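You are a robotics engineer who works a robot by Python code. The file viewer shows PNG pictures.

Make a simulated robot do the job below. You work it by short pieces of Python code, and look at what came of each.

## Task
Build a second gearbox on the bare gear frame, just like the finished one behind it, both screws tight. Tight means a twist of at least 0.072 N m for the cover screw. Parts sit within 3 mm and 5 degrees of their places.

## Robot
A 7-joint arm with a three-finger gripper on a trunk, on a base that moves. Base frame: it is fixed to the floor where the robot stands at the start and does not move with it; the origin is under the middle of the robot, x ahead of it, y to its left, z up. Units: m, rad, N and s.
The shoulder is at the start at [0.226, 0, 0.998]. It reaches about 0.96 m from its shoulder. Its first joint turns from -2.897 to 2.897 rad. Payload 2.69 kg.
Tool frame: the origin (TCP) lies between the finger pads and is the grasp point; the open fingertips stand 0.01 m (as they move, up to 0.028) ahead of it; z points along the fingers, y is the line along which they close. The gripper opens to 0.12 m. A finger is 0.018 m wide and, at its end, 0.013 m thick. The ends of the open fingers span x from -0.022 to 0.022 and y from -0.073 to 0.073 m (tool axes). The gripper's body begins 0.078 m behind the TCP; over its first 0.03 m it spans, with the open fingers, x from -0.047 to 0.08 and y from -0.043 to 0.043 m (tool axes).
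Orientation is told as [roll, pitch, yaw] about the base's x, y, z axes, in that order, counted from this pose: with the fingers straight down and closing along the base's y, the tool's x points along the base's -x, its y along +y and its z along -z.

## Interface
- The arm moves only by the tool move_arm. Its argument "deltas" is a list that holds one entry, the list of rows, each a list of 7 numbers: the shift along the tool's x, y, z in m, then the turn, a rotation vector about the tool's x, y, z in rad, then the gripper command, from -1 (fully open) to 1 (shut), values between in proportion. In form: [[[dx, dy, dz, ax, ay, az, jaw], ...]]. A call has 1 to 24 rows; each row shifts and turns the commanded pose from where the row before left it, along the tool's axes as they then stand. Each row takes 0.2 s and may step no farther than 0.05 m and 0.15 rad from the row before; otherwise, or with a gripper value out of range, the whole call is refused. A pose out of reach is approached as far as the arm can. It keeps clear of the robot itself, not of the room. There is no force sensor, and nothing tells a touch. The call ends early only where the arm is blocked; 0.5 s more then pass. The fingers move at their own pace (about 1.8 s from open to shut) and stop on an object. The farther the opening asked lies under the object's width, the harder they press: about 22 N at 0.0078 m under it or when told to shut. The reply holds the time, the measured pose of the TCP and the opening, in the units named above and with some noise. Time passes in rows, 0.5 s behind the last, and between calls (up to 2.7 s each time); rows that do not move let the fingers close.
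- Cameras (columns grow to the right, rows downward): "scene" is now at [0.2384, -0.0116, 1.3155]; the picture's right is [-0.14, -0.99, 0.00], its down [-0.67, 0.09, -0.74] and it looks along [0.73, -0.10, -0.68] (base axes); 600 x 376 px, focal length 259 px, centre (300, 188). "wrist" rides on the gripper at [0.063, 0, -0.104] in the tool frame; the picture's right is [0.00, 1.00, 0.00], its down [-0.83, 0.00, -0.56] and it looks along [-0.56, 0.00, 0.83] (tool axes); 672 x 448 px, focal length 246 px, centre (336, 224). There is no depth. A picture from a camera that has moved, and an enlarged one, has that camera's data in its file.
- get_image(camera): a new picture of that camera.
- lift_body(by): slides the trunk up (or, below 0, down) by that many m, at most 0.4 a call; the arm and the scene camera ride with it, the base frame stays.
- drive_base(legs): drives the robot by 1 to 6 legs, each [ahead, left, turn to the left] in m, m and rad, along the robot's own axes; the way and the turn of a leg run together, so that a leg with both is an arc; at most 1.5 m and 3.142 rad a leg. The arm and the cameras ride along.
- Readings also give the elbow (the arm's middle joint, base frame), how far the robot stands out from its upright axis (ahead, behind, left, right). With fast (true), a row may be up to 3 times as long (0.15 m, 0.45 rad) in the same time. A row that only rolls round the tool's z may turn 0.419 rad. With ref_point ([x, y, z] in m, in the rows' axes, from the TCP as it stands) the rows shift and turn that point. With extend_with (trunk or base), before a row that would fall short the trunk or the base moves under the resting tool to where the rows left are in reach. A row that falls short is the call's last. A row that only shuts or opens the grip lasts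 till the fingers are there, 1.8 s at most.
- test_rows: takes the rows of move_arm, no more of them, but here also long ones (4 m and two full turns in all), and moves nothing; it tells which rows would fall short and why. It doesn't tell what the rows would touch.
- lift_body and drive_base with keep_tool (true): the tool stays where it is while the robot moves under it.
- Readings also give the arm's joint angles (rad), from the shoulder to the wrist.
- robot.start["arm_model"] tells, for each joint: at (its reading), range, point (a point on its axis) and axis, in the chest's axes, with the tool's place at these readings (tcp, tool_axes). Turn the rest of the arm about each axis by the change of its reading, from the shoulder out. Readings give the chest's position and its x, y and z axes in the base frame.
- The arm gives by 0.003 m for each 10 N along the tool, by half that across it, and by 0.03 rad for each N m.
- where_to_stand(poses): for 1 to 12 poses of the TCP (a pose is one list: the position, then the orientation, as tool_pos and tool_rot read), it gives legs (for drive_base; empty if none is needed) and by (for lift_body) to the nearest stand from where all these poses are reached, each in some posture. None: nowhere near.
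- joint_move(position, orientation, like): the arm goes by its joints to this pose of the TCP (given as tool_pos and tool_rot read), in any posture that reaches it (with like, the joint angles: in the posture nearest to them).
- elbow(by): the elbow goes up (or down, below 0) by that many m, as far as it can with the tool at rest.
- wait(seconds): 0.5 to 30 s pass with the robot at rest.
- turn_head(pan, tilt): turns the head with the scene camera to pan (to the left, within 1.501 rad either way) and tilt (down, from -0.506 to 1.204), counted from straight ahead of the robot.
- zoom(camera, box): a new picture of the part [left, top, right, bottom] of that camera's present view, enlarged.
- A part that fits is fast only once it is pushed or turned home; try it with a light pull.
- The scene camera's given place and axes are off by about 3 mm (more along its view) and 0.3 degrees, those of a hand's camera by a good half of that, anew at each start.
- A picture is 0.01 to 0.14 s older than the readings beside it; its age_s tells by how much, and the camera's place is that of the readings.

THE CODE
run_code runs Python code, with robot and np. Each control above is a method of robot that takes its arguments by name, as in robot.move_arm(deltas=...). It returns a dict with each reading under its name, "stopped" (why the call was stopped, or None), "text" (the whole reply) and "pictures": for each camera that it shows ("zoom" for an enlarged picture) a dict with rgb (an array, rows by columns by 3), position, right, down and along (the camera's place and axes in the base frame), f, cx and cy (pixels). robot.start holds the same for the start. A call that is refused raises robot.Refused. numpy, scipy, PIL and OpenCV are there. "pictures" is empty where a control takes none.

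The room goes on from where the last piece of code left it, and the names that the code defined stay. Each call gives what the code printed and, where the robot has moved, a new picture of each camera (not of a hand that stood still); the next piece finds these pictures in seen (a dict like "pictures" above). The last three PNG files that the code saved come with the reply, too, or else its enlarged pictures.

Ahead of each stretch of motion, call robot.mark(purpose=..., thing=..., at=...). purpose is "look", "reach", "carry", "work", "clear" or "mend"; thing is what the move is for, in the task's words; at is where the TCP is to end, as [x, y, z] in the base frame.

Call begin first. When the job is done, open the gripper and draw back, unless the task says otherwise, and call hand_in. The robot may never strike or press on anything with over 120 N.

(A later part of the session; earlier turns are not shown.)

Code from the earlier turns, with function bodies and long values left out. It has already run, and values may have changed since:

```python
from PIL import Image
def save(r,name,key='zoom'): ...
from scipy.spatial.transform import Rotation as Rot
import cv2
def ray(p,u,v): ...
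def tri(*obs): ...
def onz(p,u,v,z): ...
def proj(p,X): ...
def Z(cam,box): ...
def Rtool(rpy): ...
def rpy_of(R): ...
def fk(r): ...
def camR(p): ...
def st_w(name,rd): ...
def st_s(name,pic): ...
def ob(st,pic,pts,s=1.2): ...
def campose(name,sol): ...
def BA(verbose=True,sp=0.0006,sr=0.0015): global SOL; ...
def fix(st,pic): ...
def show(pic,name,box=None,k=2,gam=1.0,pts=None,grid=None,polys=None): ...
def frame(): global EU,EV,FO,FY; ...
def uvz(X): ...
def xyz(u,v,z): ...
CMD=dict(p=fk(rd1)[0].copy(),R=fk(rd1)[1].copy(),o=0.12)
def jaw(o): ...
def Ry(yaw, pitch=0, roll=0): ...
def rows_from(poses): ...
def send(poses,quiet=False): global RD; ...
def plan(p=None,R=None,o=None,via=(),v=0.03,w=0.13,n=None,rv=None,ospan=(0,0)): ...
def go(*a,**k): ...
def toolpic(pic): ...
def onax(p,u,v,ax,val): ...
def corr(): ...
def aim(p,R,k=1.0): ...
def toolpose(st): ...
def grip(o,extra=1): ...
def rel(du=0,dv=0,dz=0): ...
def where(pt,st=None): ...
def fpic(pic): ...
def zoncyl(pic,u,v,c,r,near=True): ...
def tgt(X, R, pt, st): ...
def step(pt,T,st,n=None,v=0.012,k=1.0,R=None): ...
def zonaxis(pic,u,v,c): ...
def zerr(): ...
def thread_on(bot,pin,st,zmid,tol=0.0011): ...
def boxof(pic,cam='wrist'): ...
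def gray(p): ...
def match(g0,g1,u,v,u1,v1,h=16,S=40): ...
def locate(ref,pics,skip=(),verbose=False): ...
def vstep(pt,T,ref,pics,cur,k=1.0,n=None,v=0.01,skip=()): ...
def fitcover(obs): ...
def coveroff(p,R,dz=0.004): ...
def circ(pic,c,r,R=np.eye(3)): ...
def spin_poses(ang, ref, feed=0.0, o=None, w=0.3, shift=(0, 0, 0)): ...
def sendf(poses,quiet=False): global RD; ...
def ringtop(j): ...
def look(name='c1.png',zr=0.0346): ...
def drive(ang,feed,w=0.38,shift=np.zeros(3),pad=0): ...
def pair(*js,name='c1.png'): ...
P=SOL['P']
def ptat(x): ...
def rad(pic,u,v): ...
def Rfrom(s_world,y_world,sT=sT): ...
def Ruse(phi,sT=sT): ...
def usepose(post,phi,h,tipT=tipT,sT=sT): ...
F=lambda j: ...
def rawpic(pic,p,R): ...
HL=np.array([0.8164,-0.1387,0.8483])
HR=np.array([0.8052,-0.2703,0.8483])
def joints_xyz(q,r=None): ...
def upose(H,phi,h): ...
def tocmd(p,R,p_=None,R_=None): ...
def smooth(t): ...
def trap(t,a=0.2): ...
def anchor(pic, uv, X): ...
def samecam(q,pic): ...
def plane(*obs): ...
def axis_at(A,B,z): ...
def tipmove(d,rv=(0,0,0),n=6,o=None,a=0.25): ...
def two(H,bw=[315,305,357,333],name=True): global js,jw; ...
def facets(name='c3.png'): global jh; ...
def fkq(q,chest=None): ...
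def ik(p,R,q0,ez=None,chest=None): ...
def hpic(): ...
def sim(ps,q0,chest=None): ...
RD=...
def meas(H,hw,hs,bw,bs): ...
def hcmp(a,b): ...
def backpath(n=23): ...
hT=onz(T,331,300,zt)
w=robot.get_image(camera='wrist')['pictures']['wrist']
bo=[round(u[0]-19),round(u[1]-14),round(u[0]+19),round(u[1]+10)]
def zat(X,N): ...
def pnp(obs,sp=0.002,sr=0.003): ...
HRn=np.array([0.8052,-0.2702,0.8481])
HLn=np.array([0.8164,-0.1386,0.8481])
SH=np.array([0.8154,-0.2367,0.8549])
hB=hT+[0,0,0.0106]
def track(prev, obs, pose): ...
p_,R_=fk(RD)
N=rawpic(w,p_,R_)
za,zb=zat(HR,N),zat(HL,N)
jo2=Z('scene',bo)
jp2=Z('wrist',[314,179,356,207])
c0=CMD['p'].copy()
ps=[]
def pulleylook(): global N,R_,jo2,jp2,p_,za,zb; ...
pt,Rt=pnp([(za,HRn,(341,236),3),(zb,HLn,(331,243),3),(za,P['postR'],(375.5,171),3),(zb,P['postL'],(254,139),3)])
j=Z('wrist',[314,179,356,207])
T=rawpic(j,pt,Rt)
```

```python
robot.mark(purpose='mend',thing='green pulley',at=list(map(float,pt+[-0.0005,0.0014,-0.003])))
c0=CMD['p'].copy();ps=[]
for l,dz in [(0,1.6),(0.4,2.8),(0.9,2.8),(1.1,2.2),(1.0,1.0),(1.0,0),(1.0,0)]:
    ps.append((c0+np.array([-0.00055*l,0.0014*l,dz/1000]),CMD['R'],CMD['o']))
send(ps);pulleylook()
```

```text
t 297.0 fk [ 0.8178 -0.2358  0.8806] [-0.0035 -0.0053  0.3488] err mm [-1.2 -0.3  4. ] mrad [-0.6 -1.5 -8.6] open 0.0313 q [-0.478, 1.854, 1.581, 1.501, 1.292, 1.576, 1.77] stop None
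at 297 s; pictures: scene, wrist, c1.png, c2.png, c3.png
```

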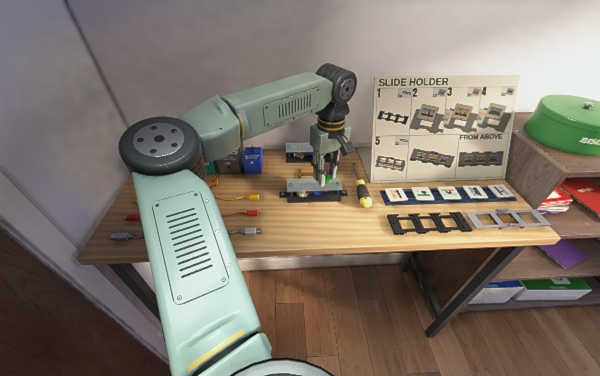

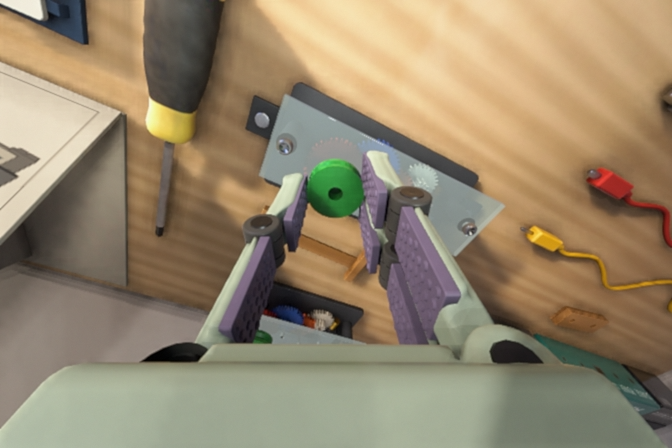

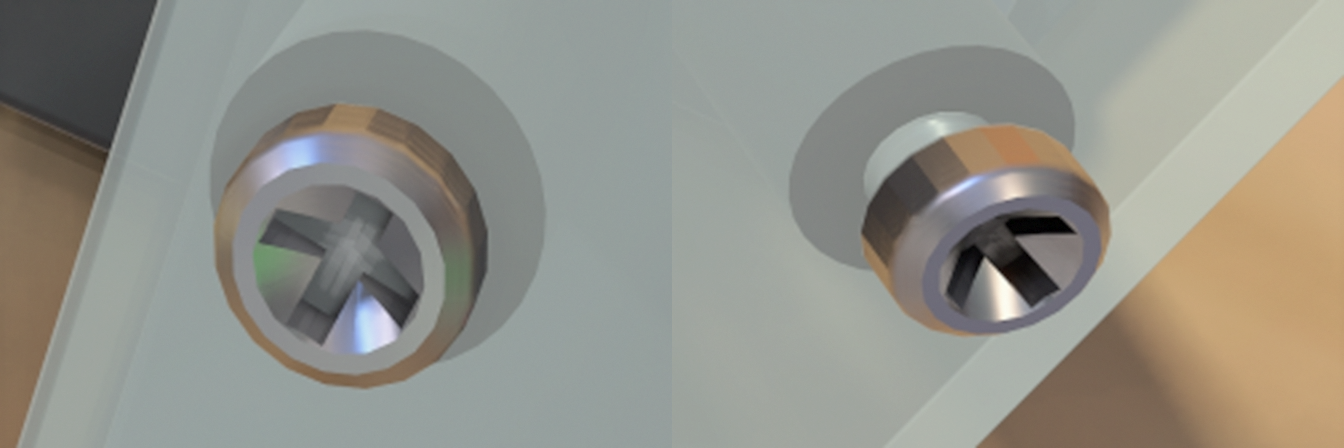

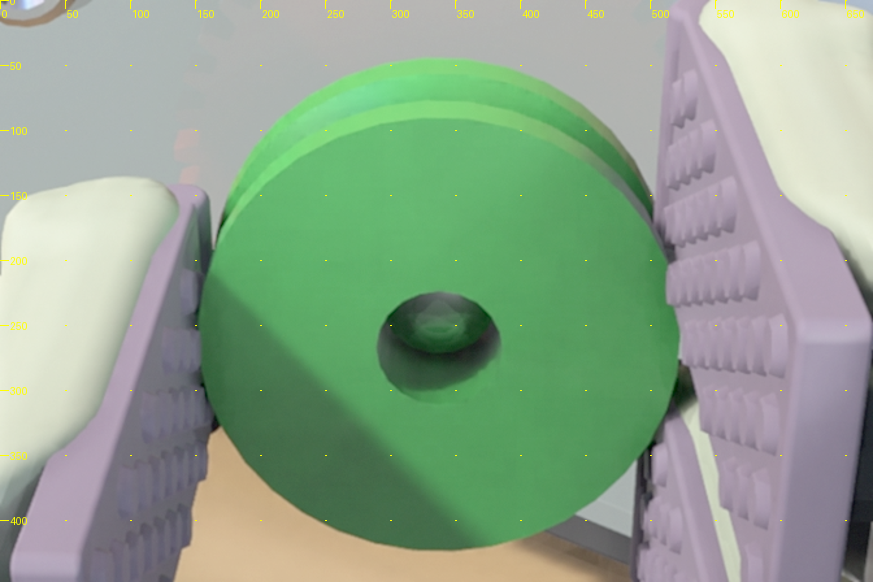

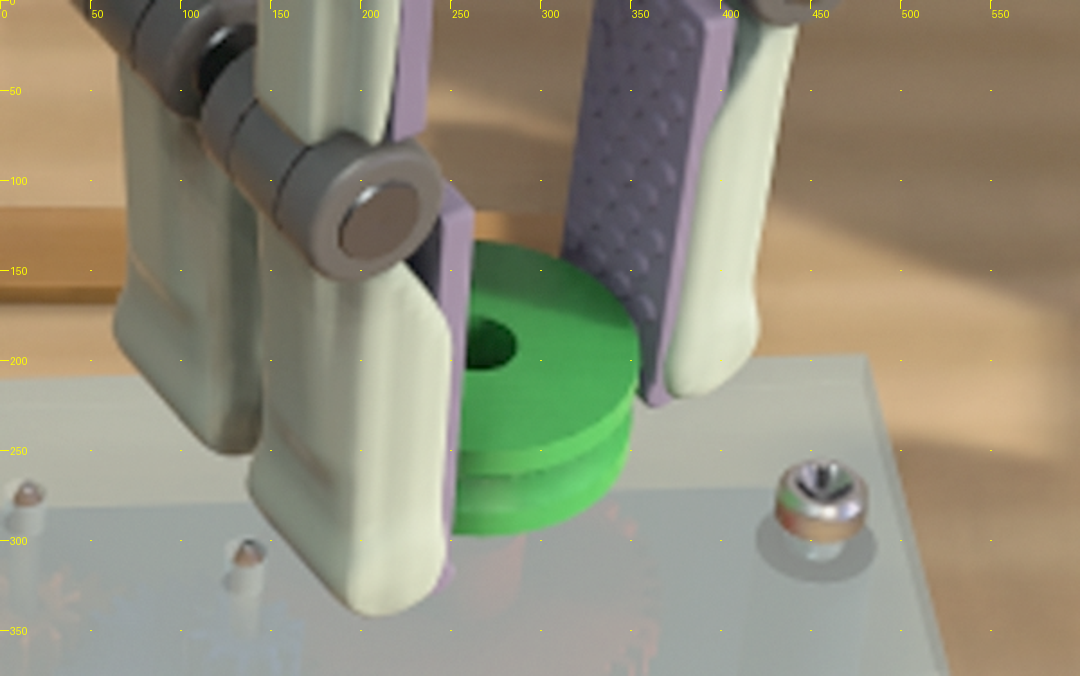

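```python
pt,Rt=pnp([(za,HRn,(339.5,268),3),(zb,HLn,(339.5,265),3),(za,P['postR'],(377.5,200),3),(zb,P['postL'],(260,157),3)])
print('hole bottom - shaft top',(pt+Rt@hB-SH)*1000,'top z',(pt+Rt@hT)[2])
robot.mark(purpose='work',thing='green pulley',at=list(map(float,pt+[0,0,-0.005])))
c0=CMD['p'].copy()
send([(c0+np.array([0,0,-dz/1000]),CMD['R'],CMD['o']) for dz in (1.2,3,5,7,8.5,9,9)]);pulleylook()
```

```text
pnp [-1.18 -0.57 -0.86  0.2  -0.38  0.51] [-0.5 -0.3 -0.  -0.9  0.4  0.3  0.1  0.9]
hole bottom - shaft top [ 0.1232  0.1353 -4.411 ] top z 0.8610888085807822
t 298.5 fk [ 0.8179 -0.235   0.8752] [-0.0041 -0.0064  0.3519] err mm [-1.1  0.5  7.5] mrad [-0.8 -2.7 -5.5] open 0.0313 q [-0.48, 1.847, 1.588, 1.506, 1.299, 1.567, 1.766] stop None
at 299 s; pictures: scene, wrist, c1.png, c2.png, c3.png
```

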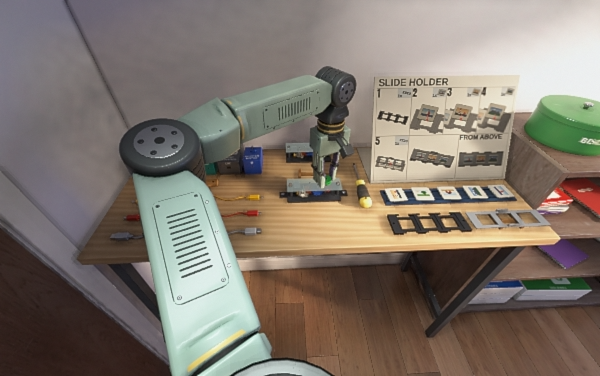

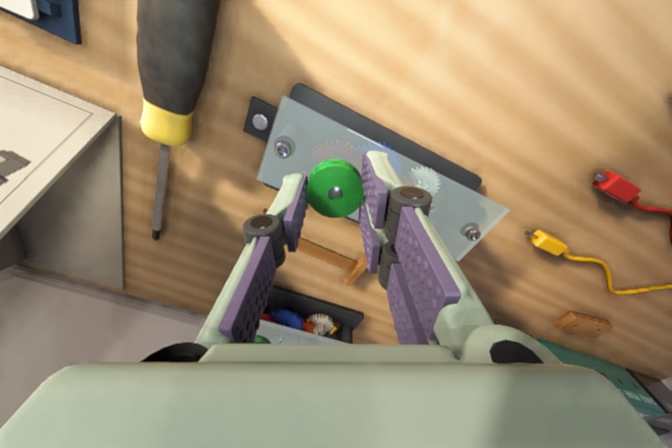

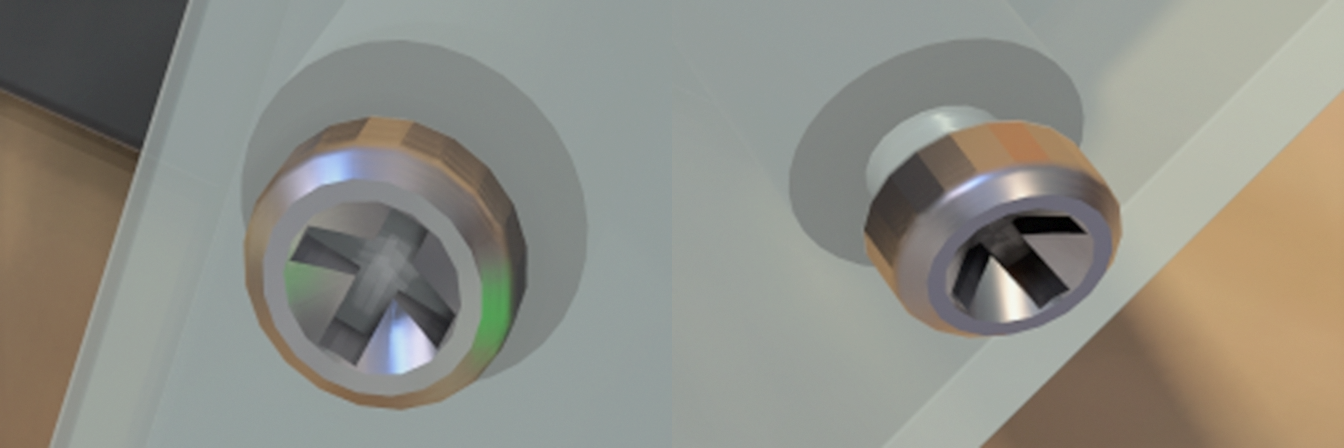

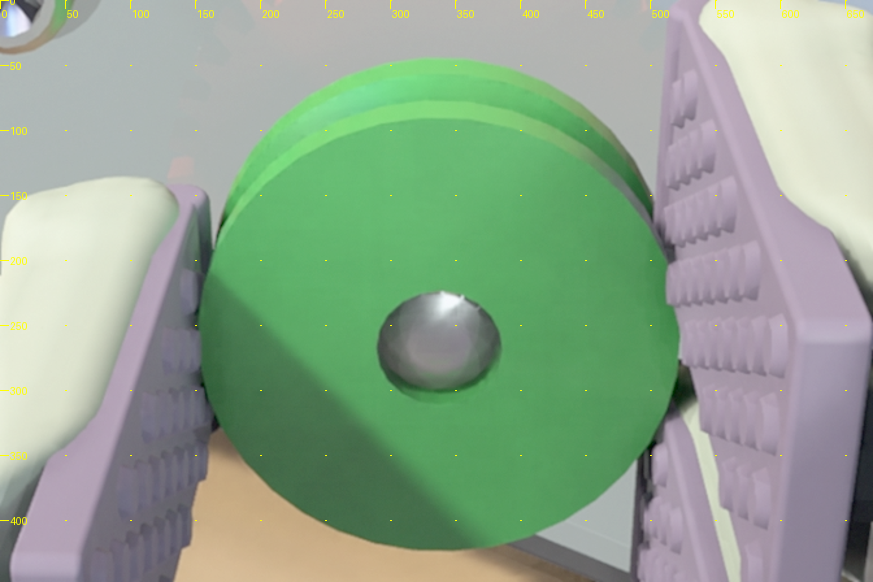

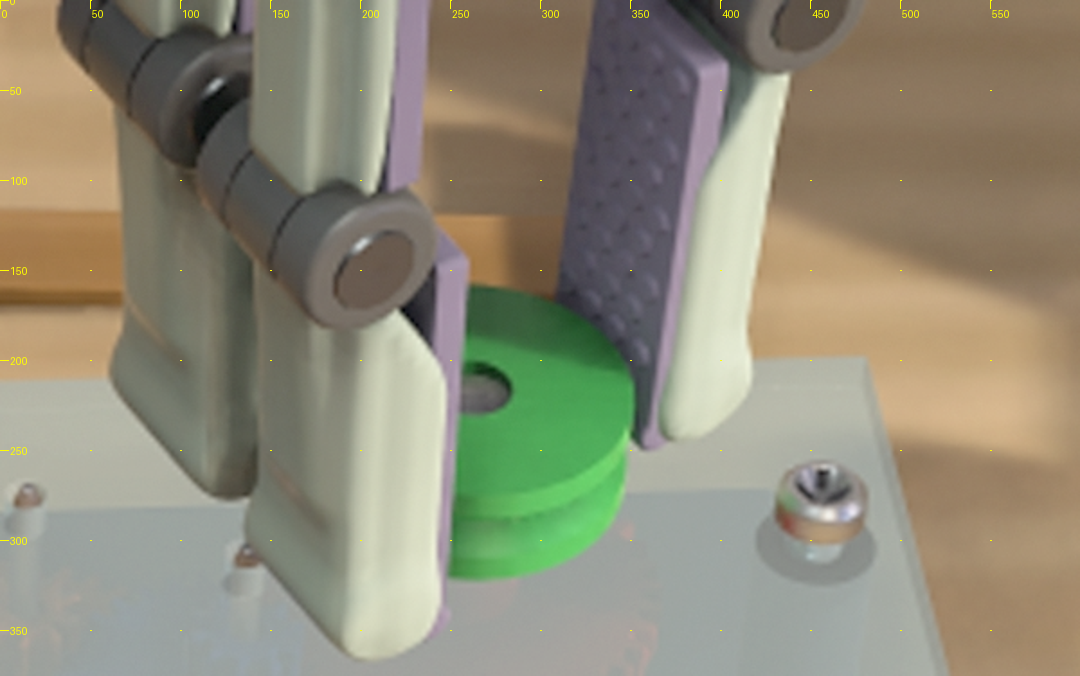

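```python
pt,Rt=pnp([(za,HRn,(373,287),3),(zb,HLn,(347.5,264),3),(za,P['postR'],(414,216),3),(zb,P['postL'],(264.5,153),3)])
print('top z',(pt+Rt@hT)[2],'bottom',(pt+Rt@hB)[2]);jhome=Z('wrist',[314,179,356,207]);shome=jo2
c0=CMD['p'].copy();chome=c0.copy()
send([(c0+np.array([0,0,dz/1000]),CMD['R'],CMD['o']) for dz in (2,4,5.5,6,6)]);pulleylook()
j=Z('wrist',[314,179,356,207]);pair(jhome,j,name='c2.png')
```

```text
pnp [-1.38 -1.38 -0.84  0.69 -0.09 -1.6 ] [-0.4 -0.1  0.  -0.3  0.4 -0.1 -0.1  0.5]
top z 0.8556394302810885 bottom 0.8450397367806047
t 299.6 fk [ 0.8172 -0.2355  0.8766] [-0.0054 -0.0007  0.3503] err mm [-1.8  0.1  3. ] mrad [-4.   2.2 -7. ] open 0.0313 q [-0.482, 1.848, 1.583, 1.506, 1.293, 1.571, 1.768] stop None
at 300 s; pictures: scene, wrist, c1.png, c3.png, c2.png
```

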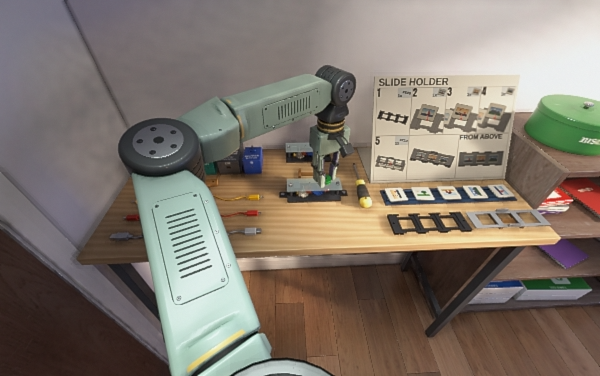

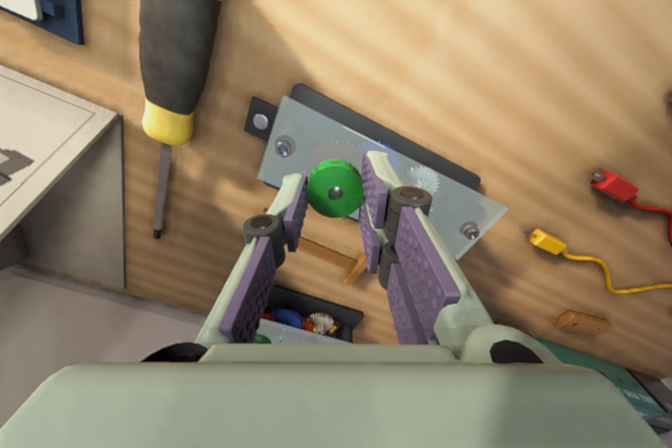

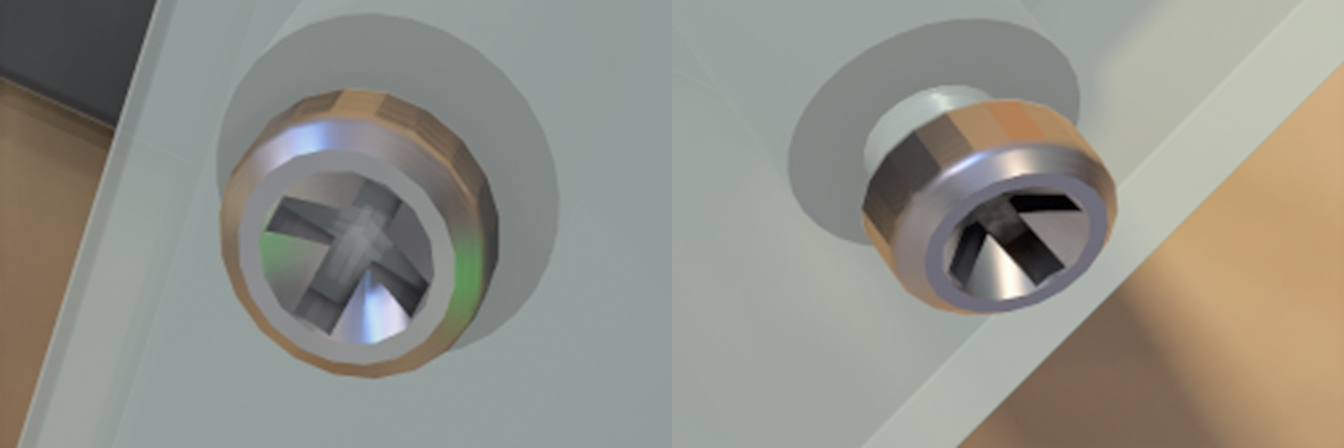

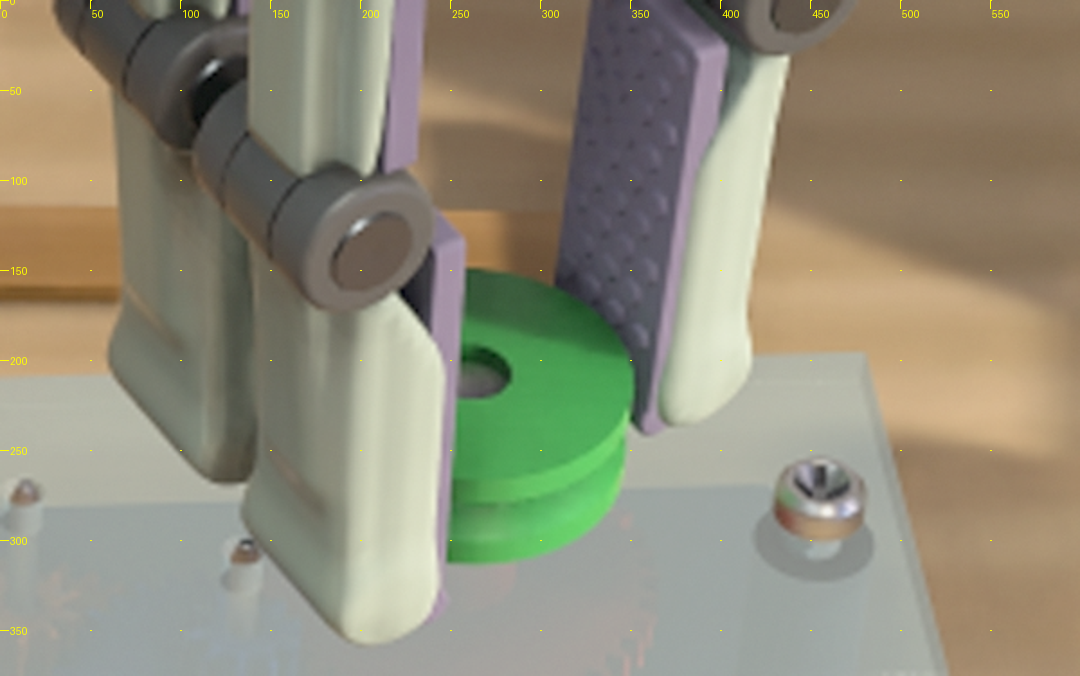

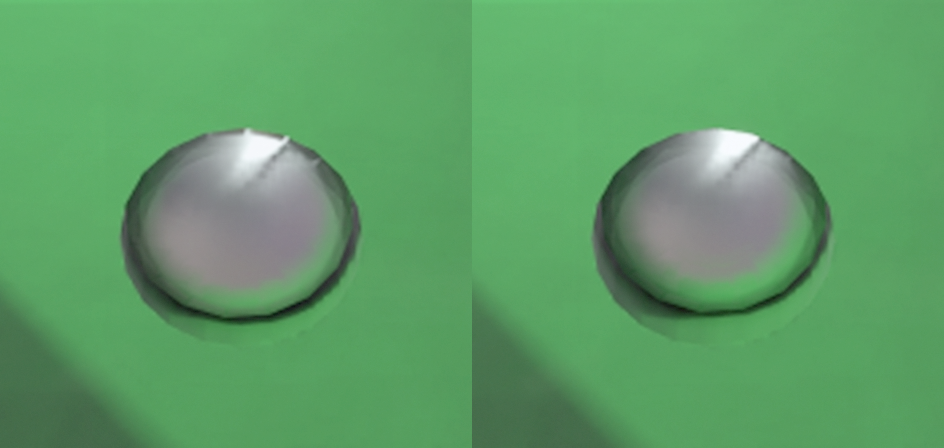

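```python
j1=j;c0=CMD['p'].copy()
send([(c0+np.array([0,0,dz/1000]),CMD['R'],CMD['o']) for dz in (1,2,2)]);pulleylook()
j=Z('wrist',[314,179,356,207]);pair(jhome,j1,j,name='c2.png')
```

```text
t 300.3 fk [ 0.8173 -0.2354  0.8765] [-0.0053 -0.0006  0.3484] err mm [-1.7  0.2  0.9] mrad [-3.9  2.3 -8.9] open 0.0313 q [-0.482, 1.848, 1.583, 1.506, 1.293, 1.571, 1.77] stop None
at 300 s; pictures: scene, wrist, c1.png, c3.png, c2.png
```

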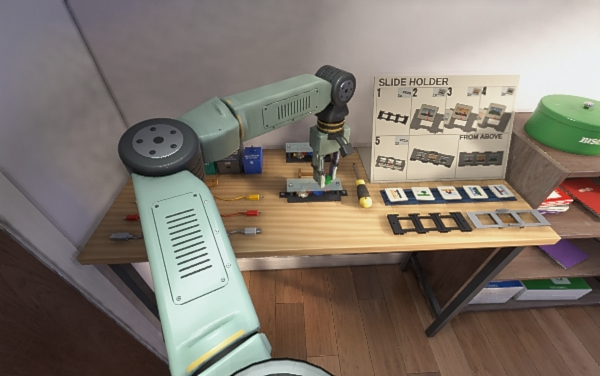

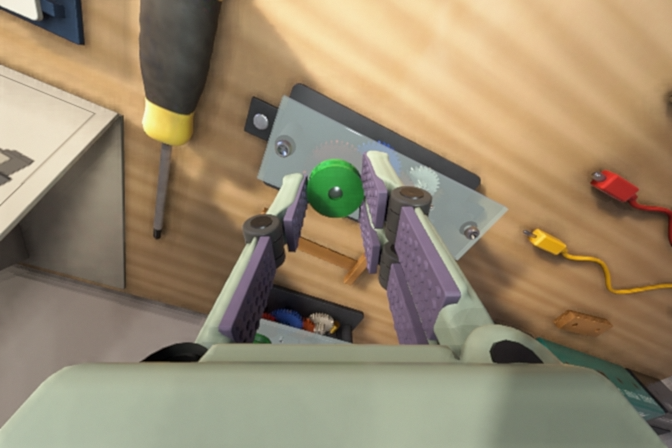

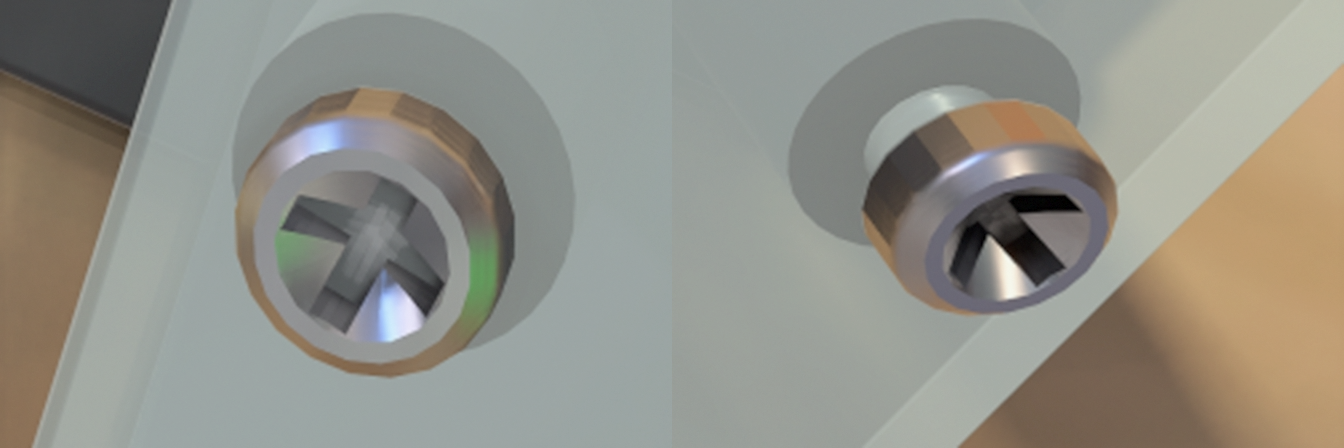

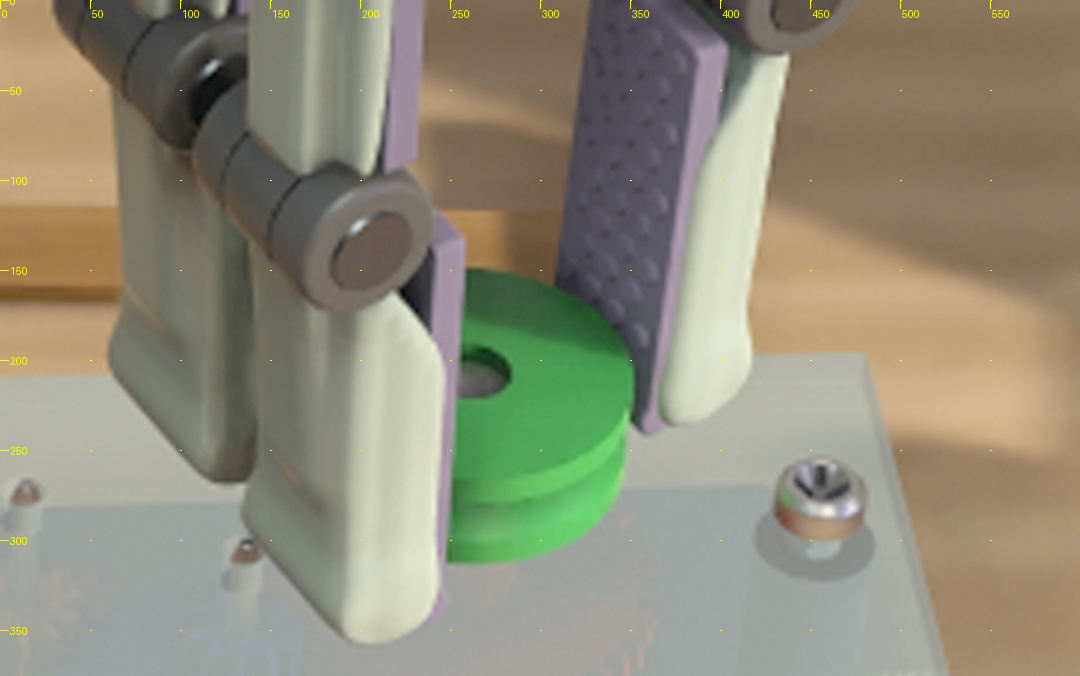

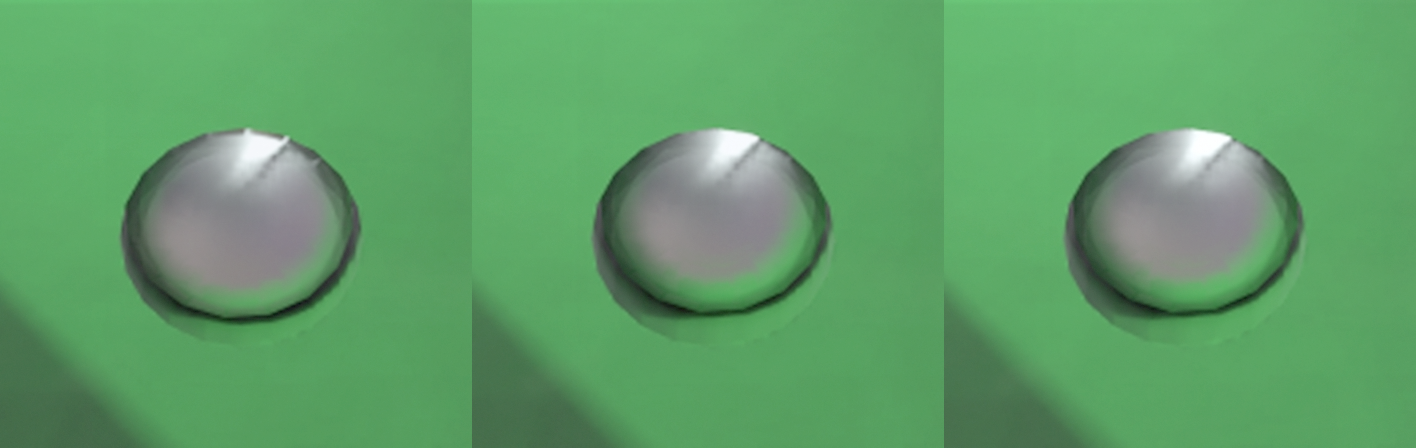

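```python
pF=np.array([0.70,-0.215,0.96])
robot.mark(purpose='clear',thing='green pulley',at=list(map(float,pF)))
c0=CMD['p'].copy();R=CMD['R']
ps=[(c0+[0,0,-dz/1000],R,0.020) for dz in (2.2,3.9)]+[(c0+[0,0,-0.0039],R,0.040)]
send(ps)
p_,R_=fk(RD);OFF=p_-CMD['p']
j=Z('wrist',[293,152,377,222]);show(j,'c1.png',k=1.2,gam=0.7)
print(RD['opening'])
if RD['opening']>0.038:
    Rf=Ry(FY+0.006)
    ps=plan(pF-OFF,Rf,o=0.06,via=[CMD['p']+[0,0,0.07]],v=0.022,ospan=(0.3,0))
    n=len(ps);rv=Rot.from_matrix(Rf@CMD['R'].T).as_rotvec()
    ps=[(p,Rot.from_rotvec(rv*float(smooth(((k+1)/n-0.25)/0.75))).as_matrix()@CMD['R'],o) for k,(p,R,o) in enumerate(ps)]
    print([(p+OFF).round(3) for p,R,o in ps][:5])
    send(ps)
    jj=Z('scene',[270,135,380,215]);show(jj,'c2.png',k=2,gam=0.8)
```

```text
t 301.2 fk [ 0.8176 -0.2336  0.8751] [ 0.0022 -0.0057  0.3501] err mm [-1.4  1.9  3.3] mrad [ 4.9  0.1 -7.2] open 0.0399 q [-0.48, 1.848, 1.588, 1.506, 1.299, 1.573, 1.768] stop None
0.0399
[array([ 0.818, -0.234,  0.881]), array([ 0.818, -0.234,  0.897]), array([ 0.817, -0.233,  0.919]), array([ 0.805, -0.232,  0.937]), array([ 0.786, -0.229,  0.947])]
t 303.7 fk [ 0.6989 -0.2165  0.9604] [ 0.0034 -0.0002 -0.0798] err mm [-2.5  0.4  3.7] mrad [ 3.3 -0.5 -0.9] open 0.0602 q [-0.688, 1.95, 1.33, 1.864, 1.138, 1.679, 1.976] stop None
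at 304 s; pictures: scene, wrist, c1.png, c2.png
```

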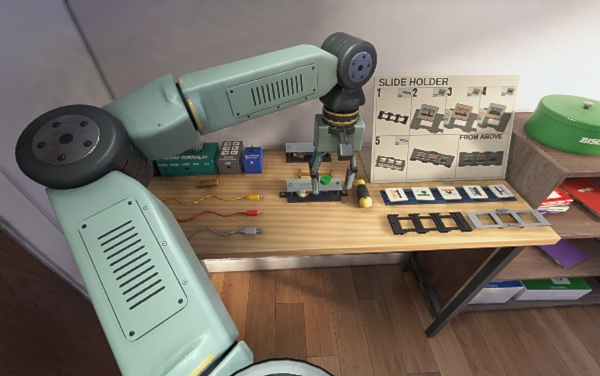

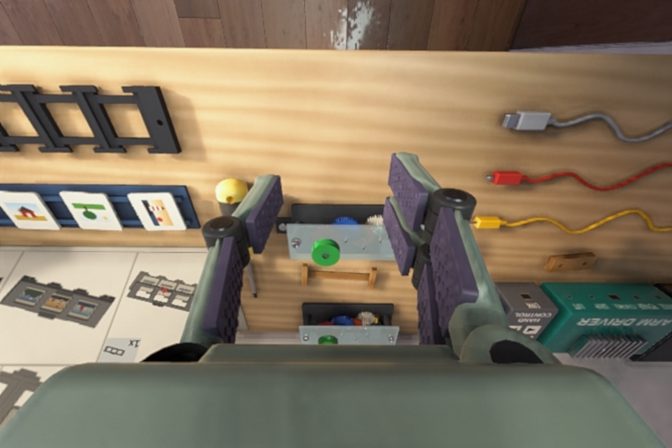

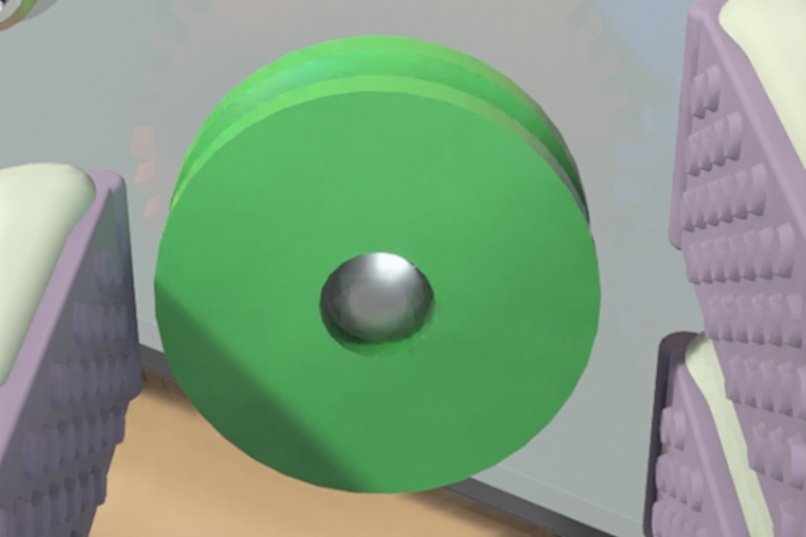

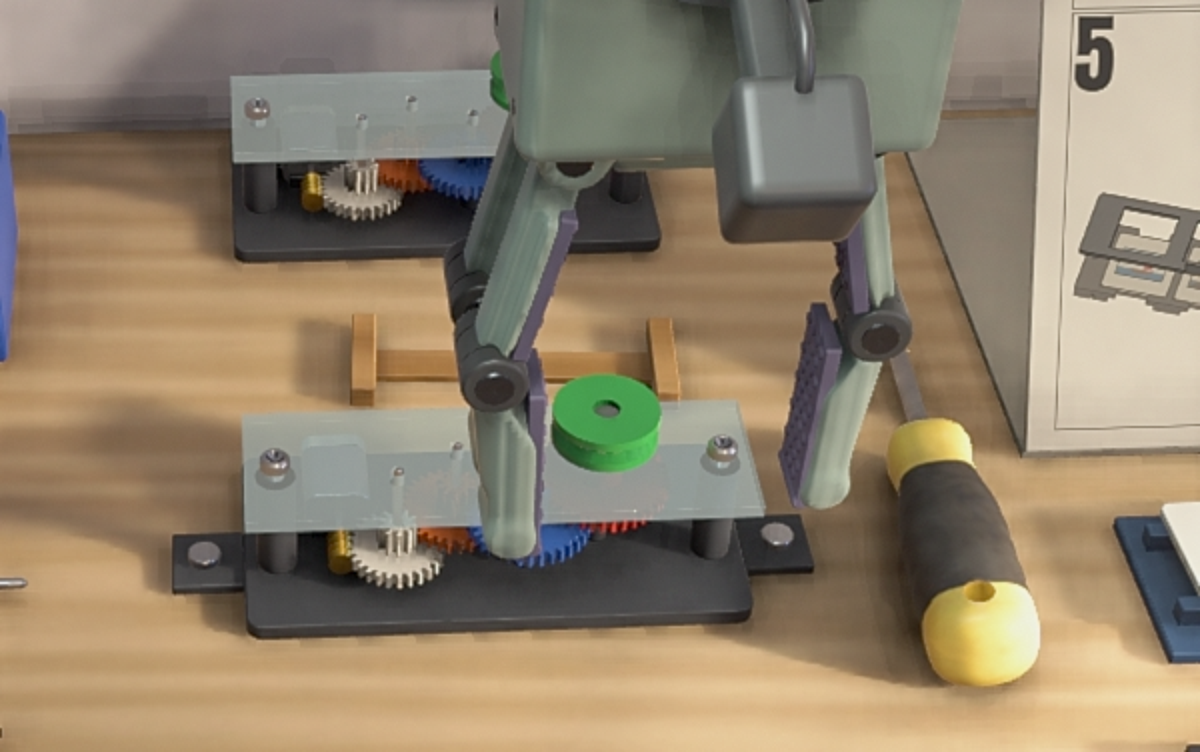

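```python
a=Z('wrist',[272,195,404,283]);show(a,'c1.png',k=1.8,gam=0.8)
b=Z('wrist',[290,285,410,365]);show(b,'c2.png',k=1.5,gam=0.8)
# other things: warp the start picture of the table into the present scene view
s1=robot.get_image(camera='scene')['pictures']['scene'];s00=robot.start['pictures']['scene']
p_,R_=fk(RD);wv=rawpic(robot.get_image(camera='wrist')['pictures']['wrist'],p_,R_)
def ortho(pic,z=0.805):
    xs=np.arange(1.10,0.56,-0.0015);ys=np.arange(0.45,-0.85,-0.0015);X,Y=np.meshgrid(xs,ys,indexing='ij')
    d=np.stack([X,Y,np.full_like(X,z)],-1)-np.array(pic['position']);w_=d@np.array(pic['along'])
    u=pic['cx']+pic['f']*(d@np.array(pic['right']))/w_;v=pic['cy']+pic['f']*(d@np.array(pic['down']))/w_
    return cv2.remap(pic['rgb'],(u-.5).astype(np.float32),(v-.5).astype(np.float32),cv2.INTER_CUBIC)
Image.fromarray(np.vstack([ortho(s00),ortho(s1),ortho(wv)])).save('c3.png')
```

```text
at 304 s; pictures: c1.png, c2.png, c3.png
```

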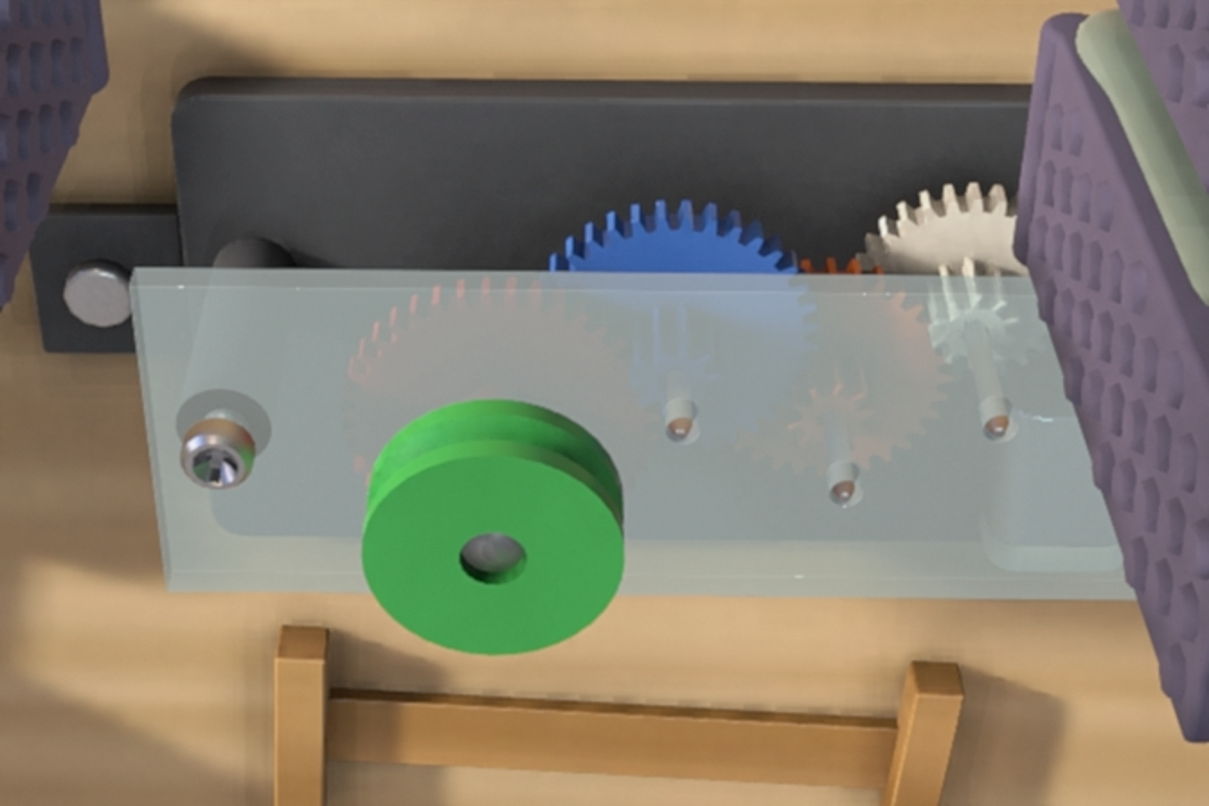

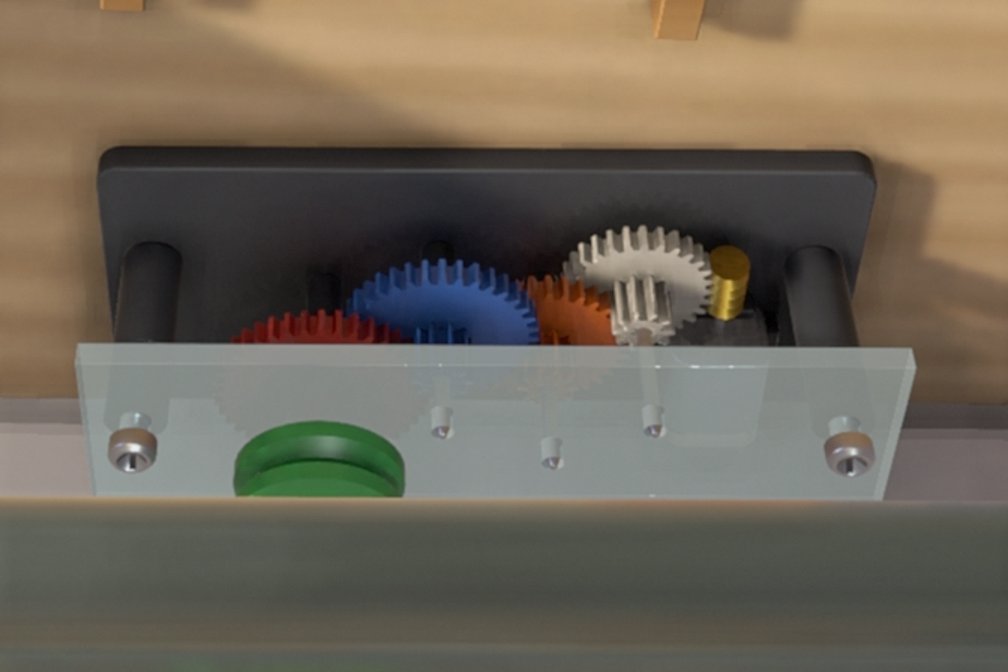

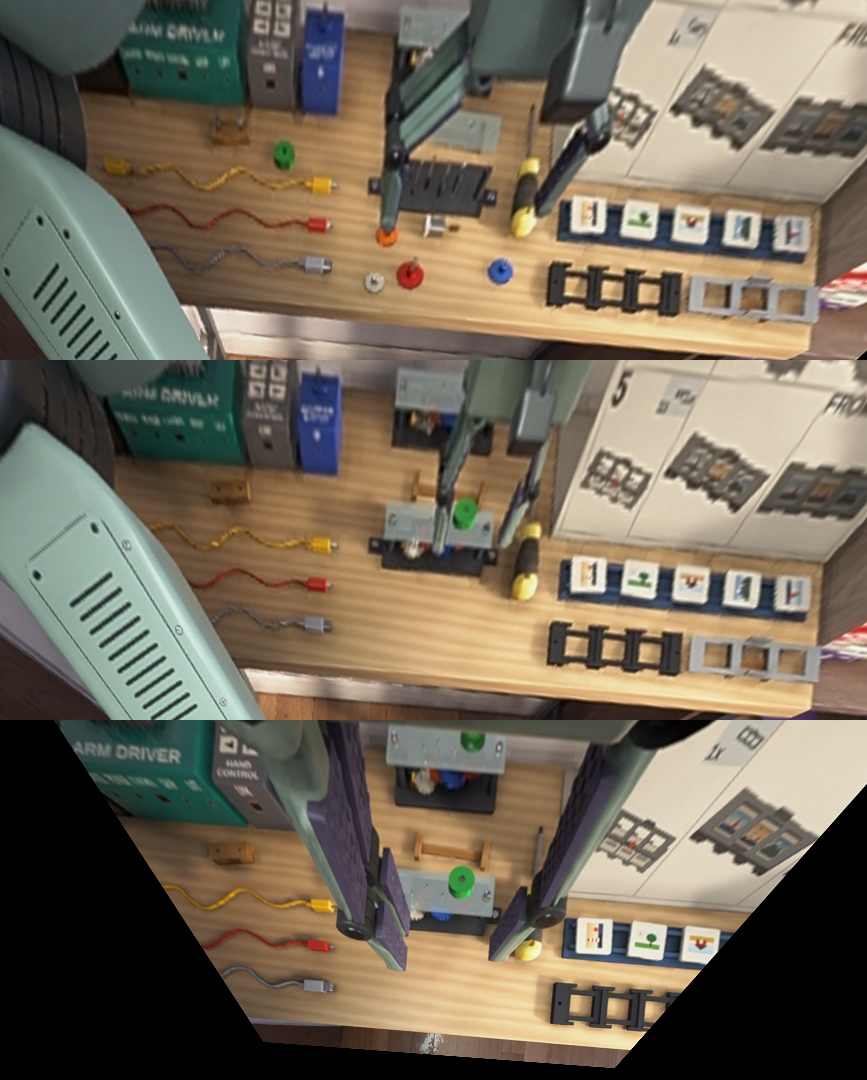

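```python
Wa,sh=anchor(rawpic(a,p_,R_),(217/1.8,466/1.8),HRn);Sj,sh2=anchor(jj,(722/2,444/2),HRn)
X,res=tri((Wa,274,309.5),(Sj,303.5,204));print(X,res,'model top',P['mpul'][2],'shaft',SH)
X=onz(Wa,274,309.5,0.8562);print(X)
q=Z('wrist',[304,232,348,272]);Wq=samecam(Wa,q)
show(q,'c1.png',k=1.5,gam=0.7,polys=[circ(Wq,X,0.0159),circ(Wq,X-[0,0,0.0106],0.0159)])
print(RD['opening'],RD['tool_pos'])
```

```text
[ 0.8117 -0.2364  0.8604] [0.0001 0.0001] model top 0.8561721812003276 shaft [ 0.8154 -0.2367  0.8549]
[ 0.8153 -0.237   0.8562]
0.0602 [0.6989, -0.218, 0.9598]
at 304 s; pictures: c1.png
```

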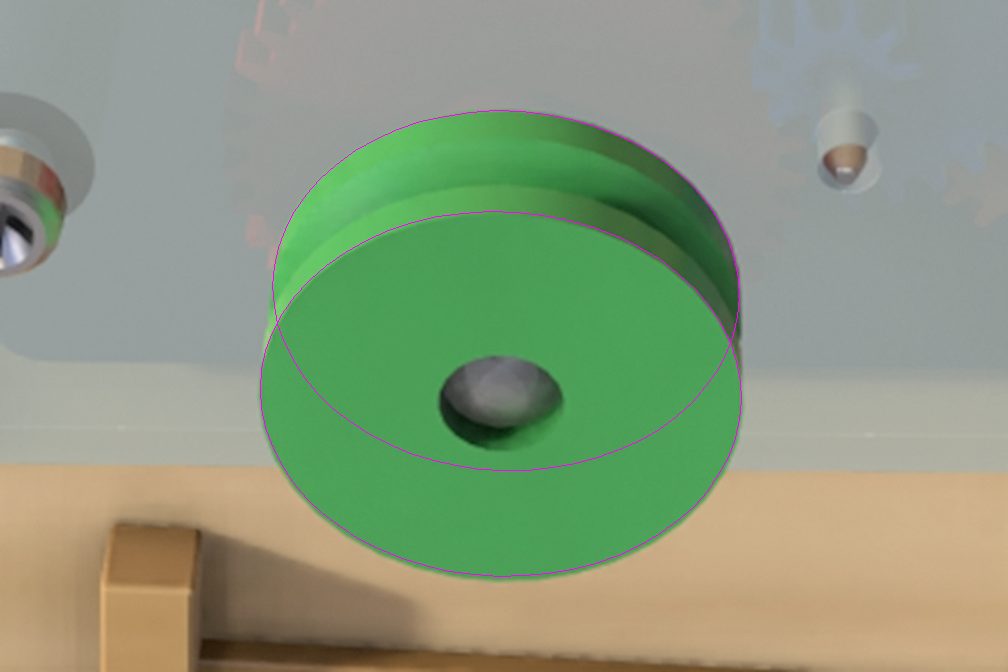

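Request:
hand_in()

```text
Handed in.
```

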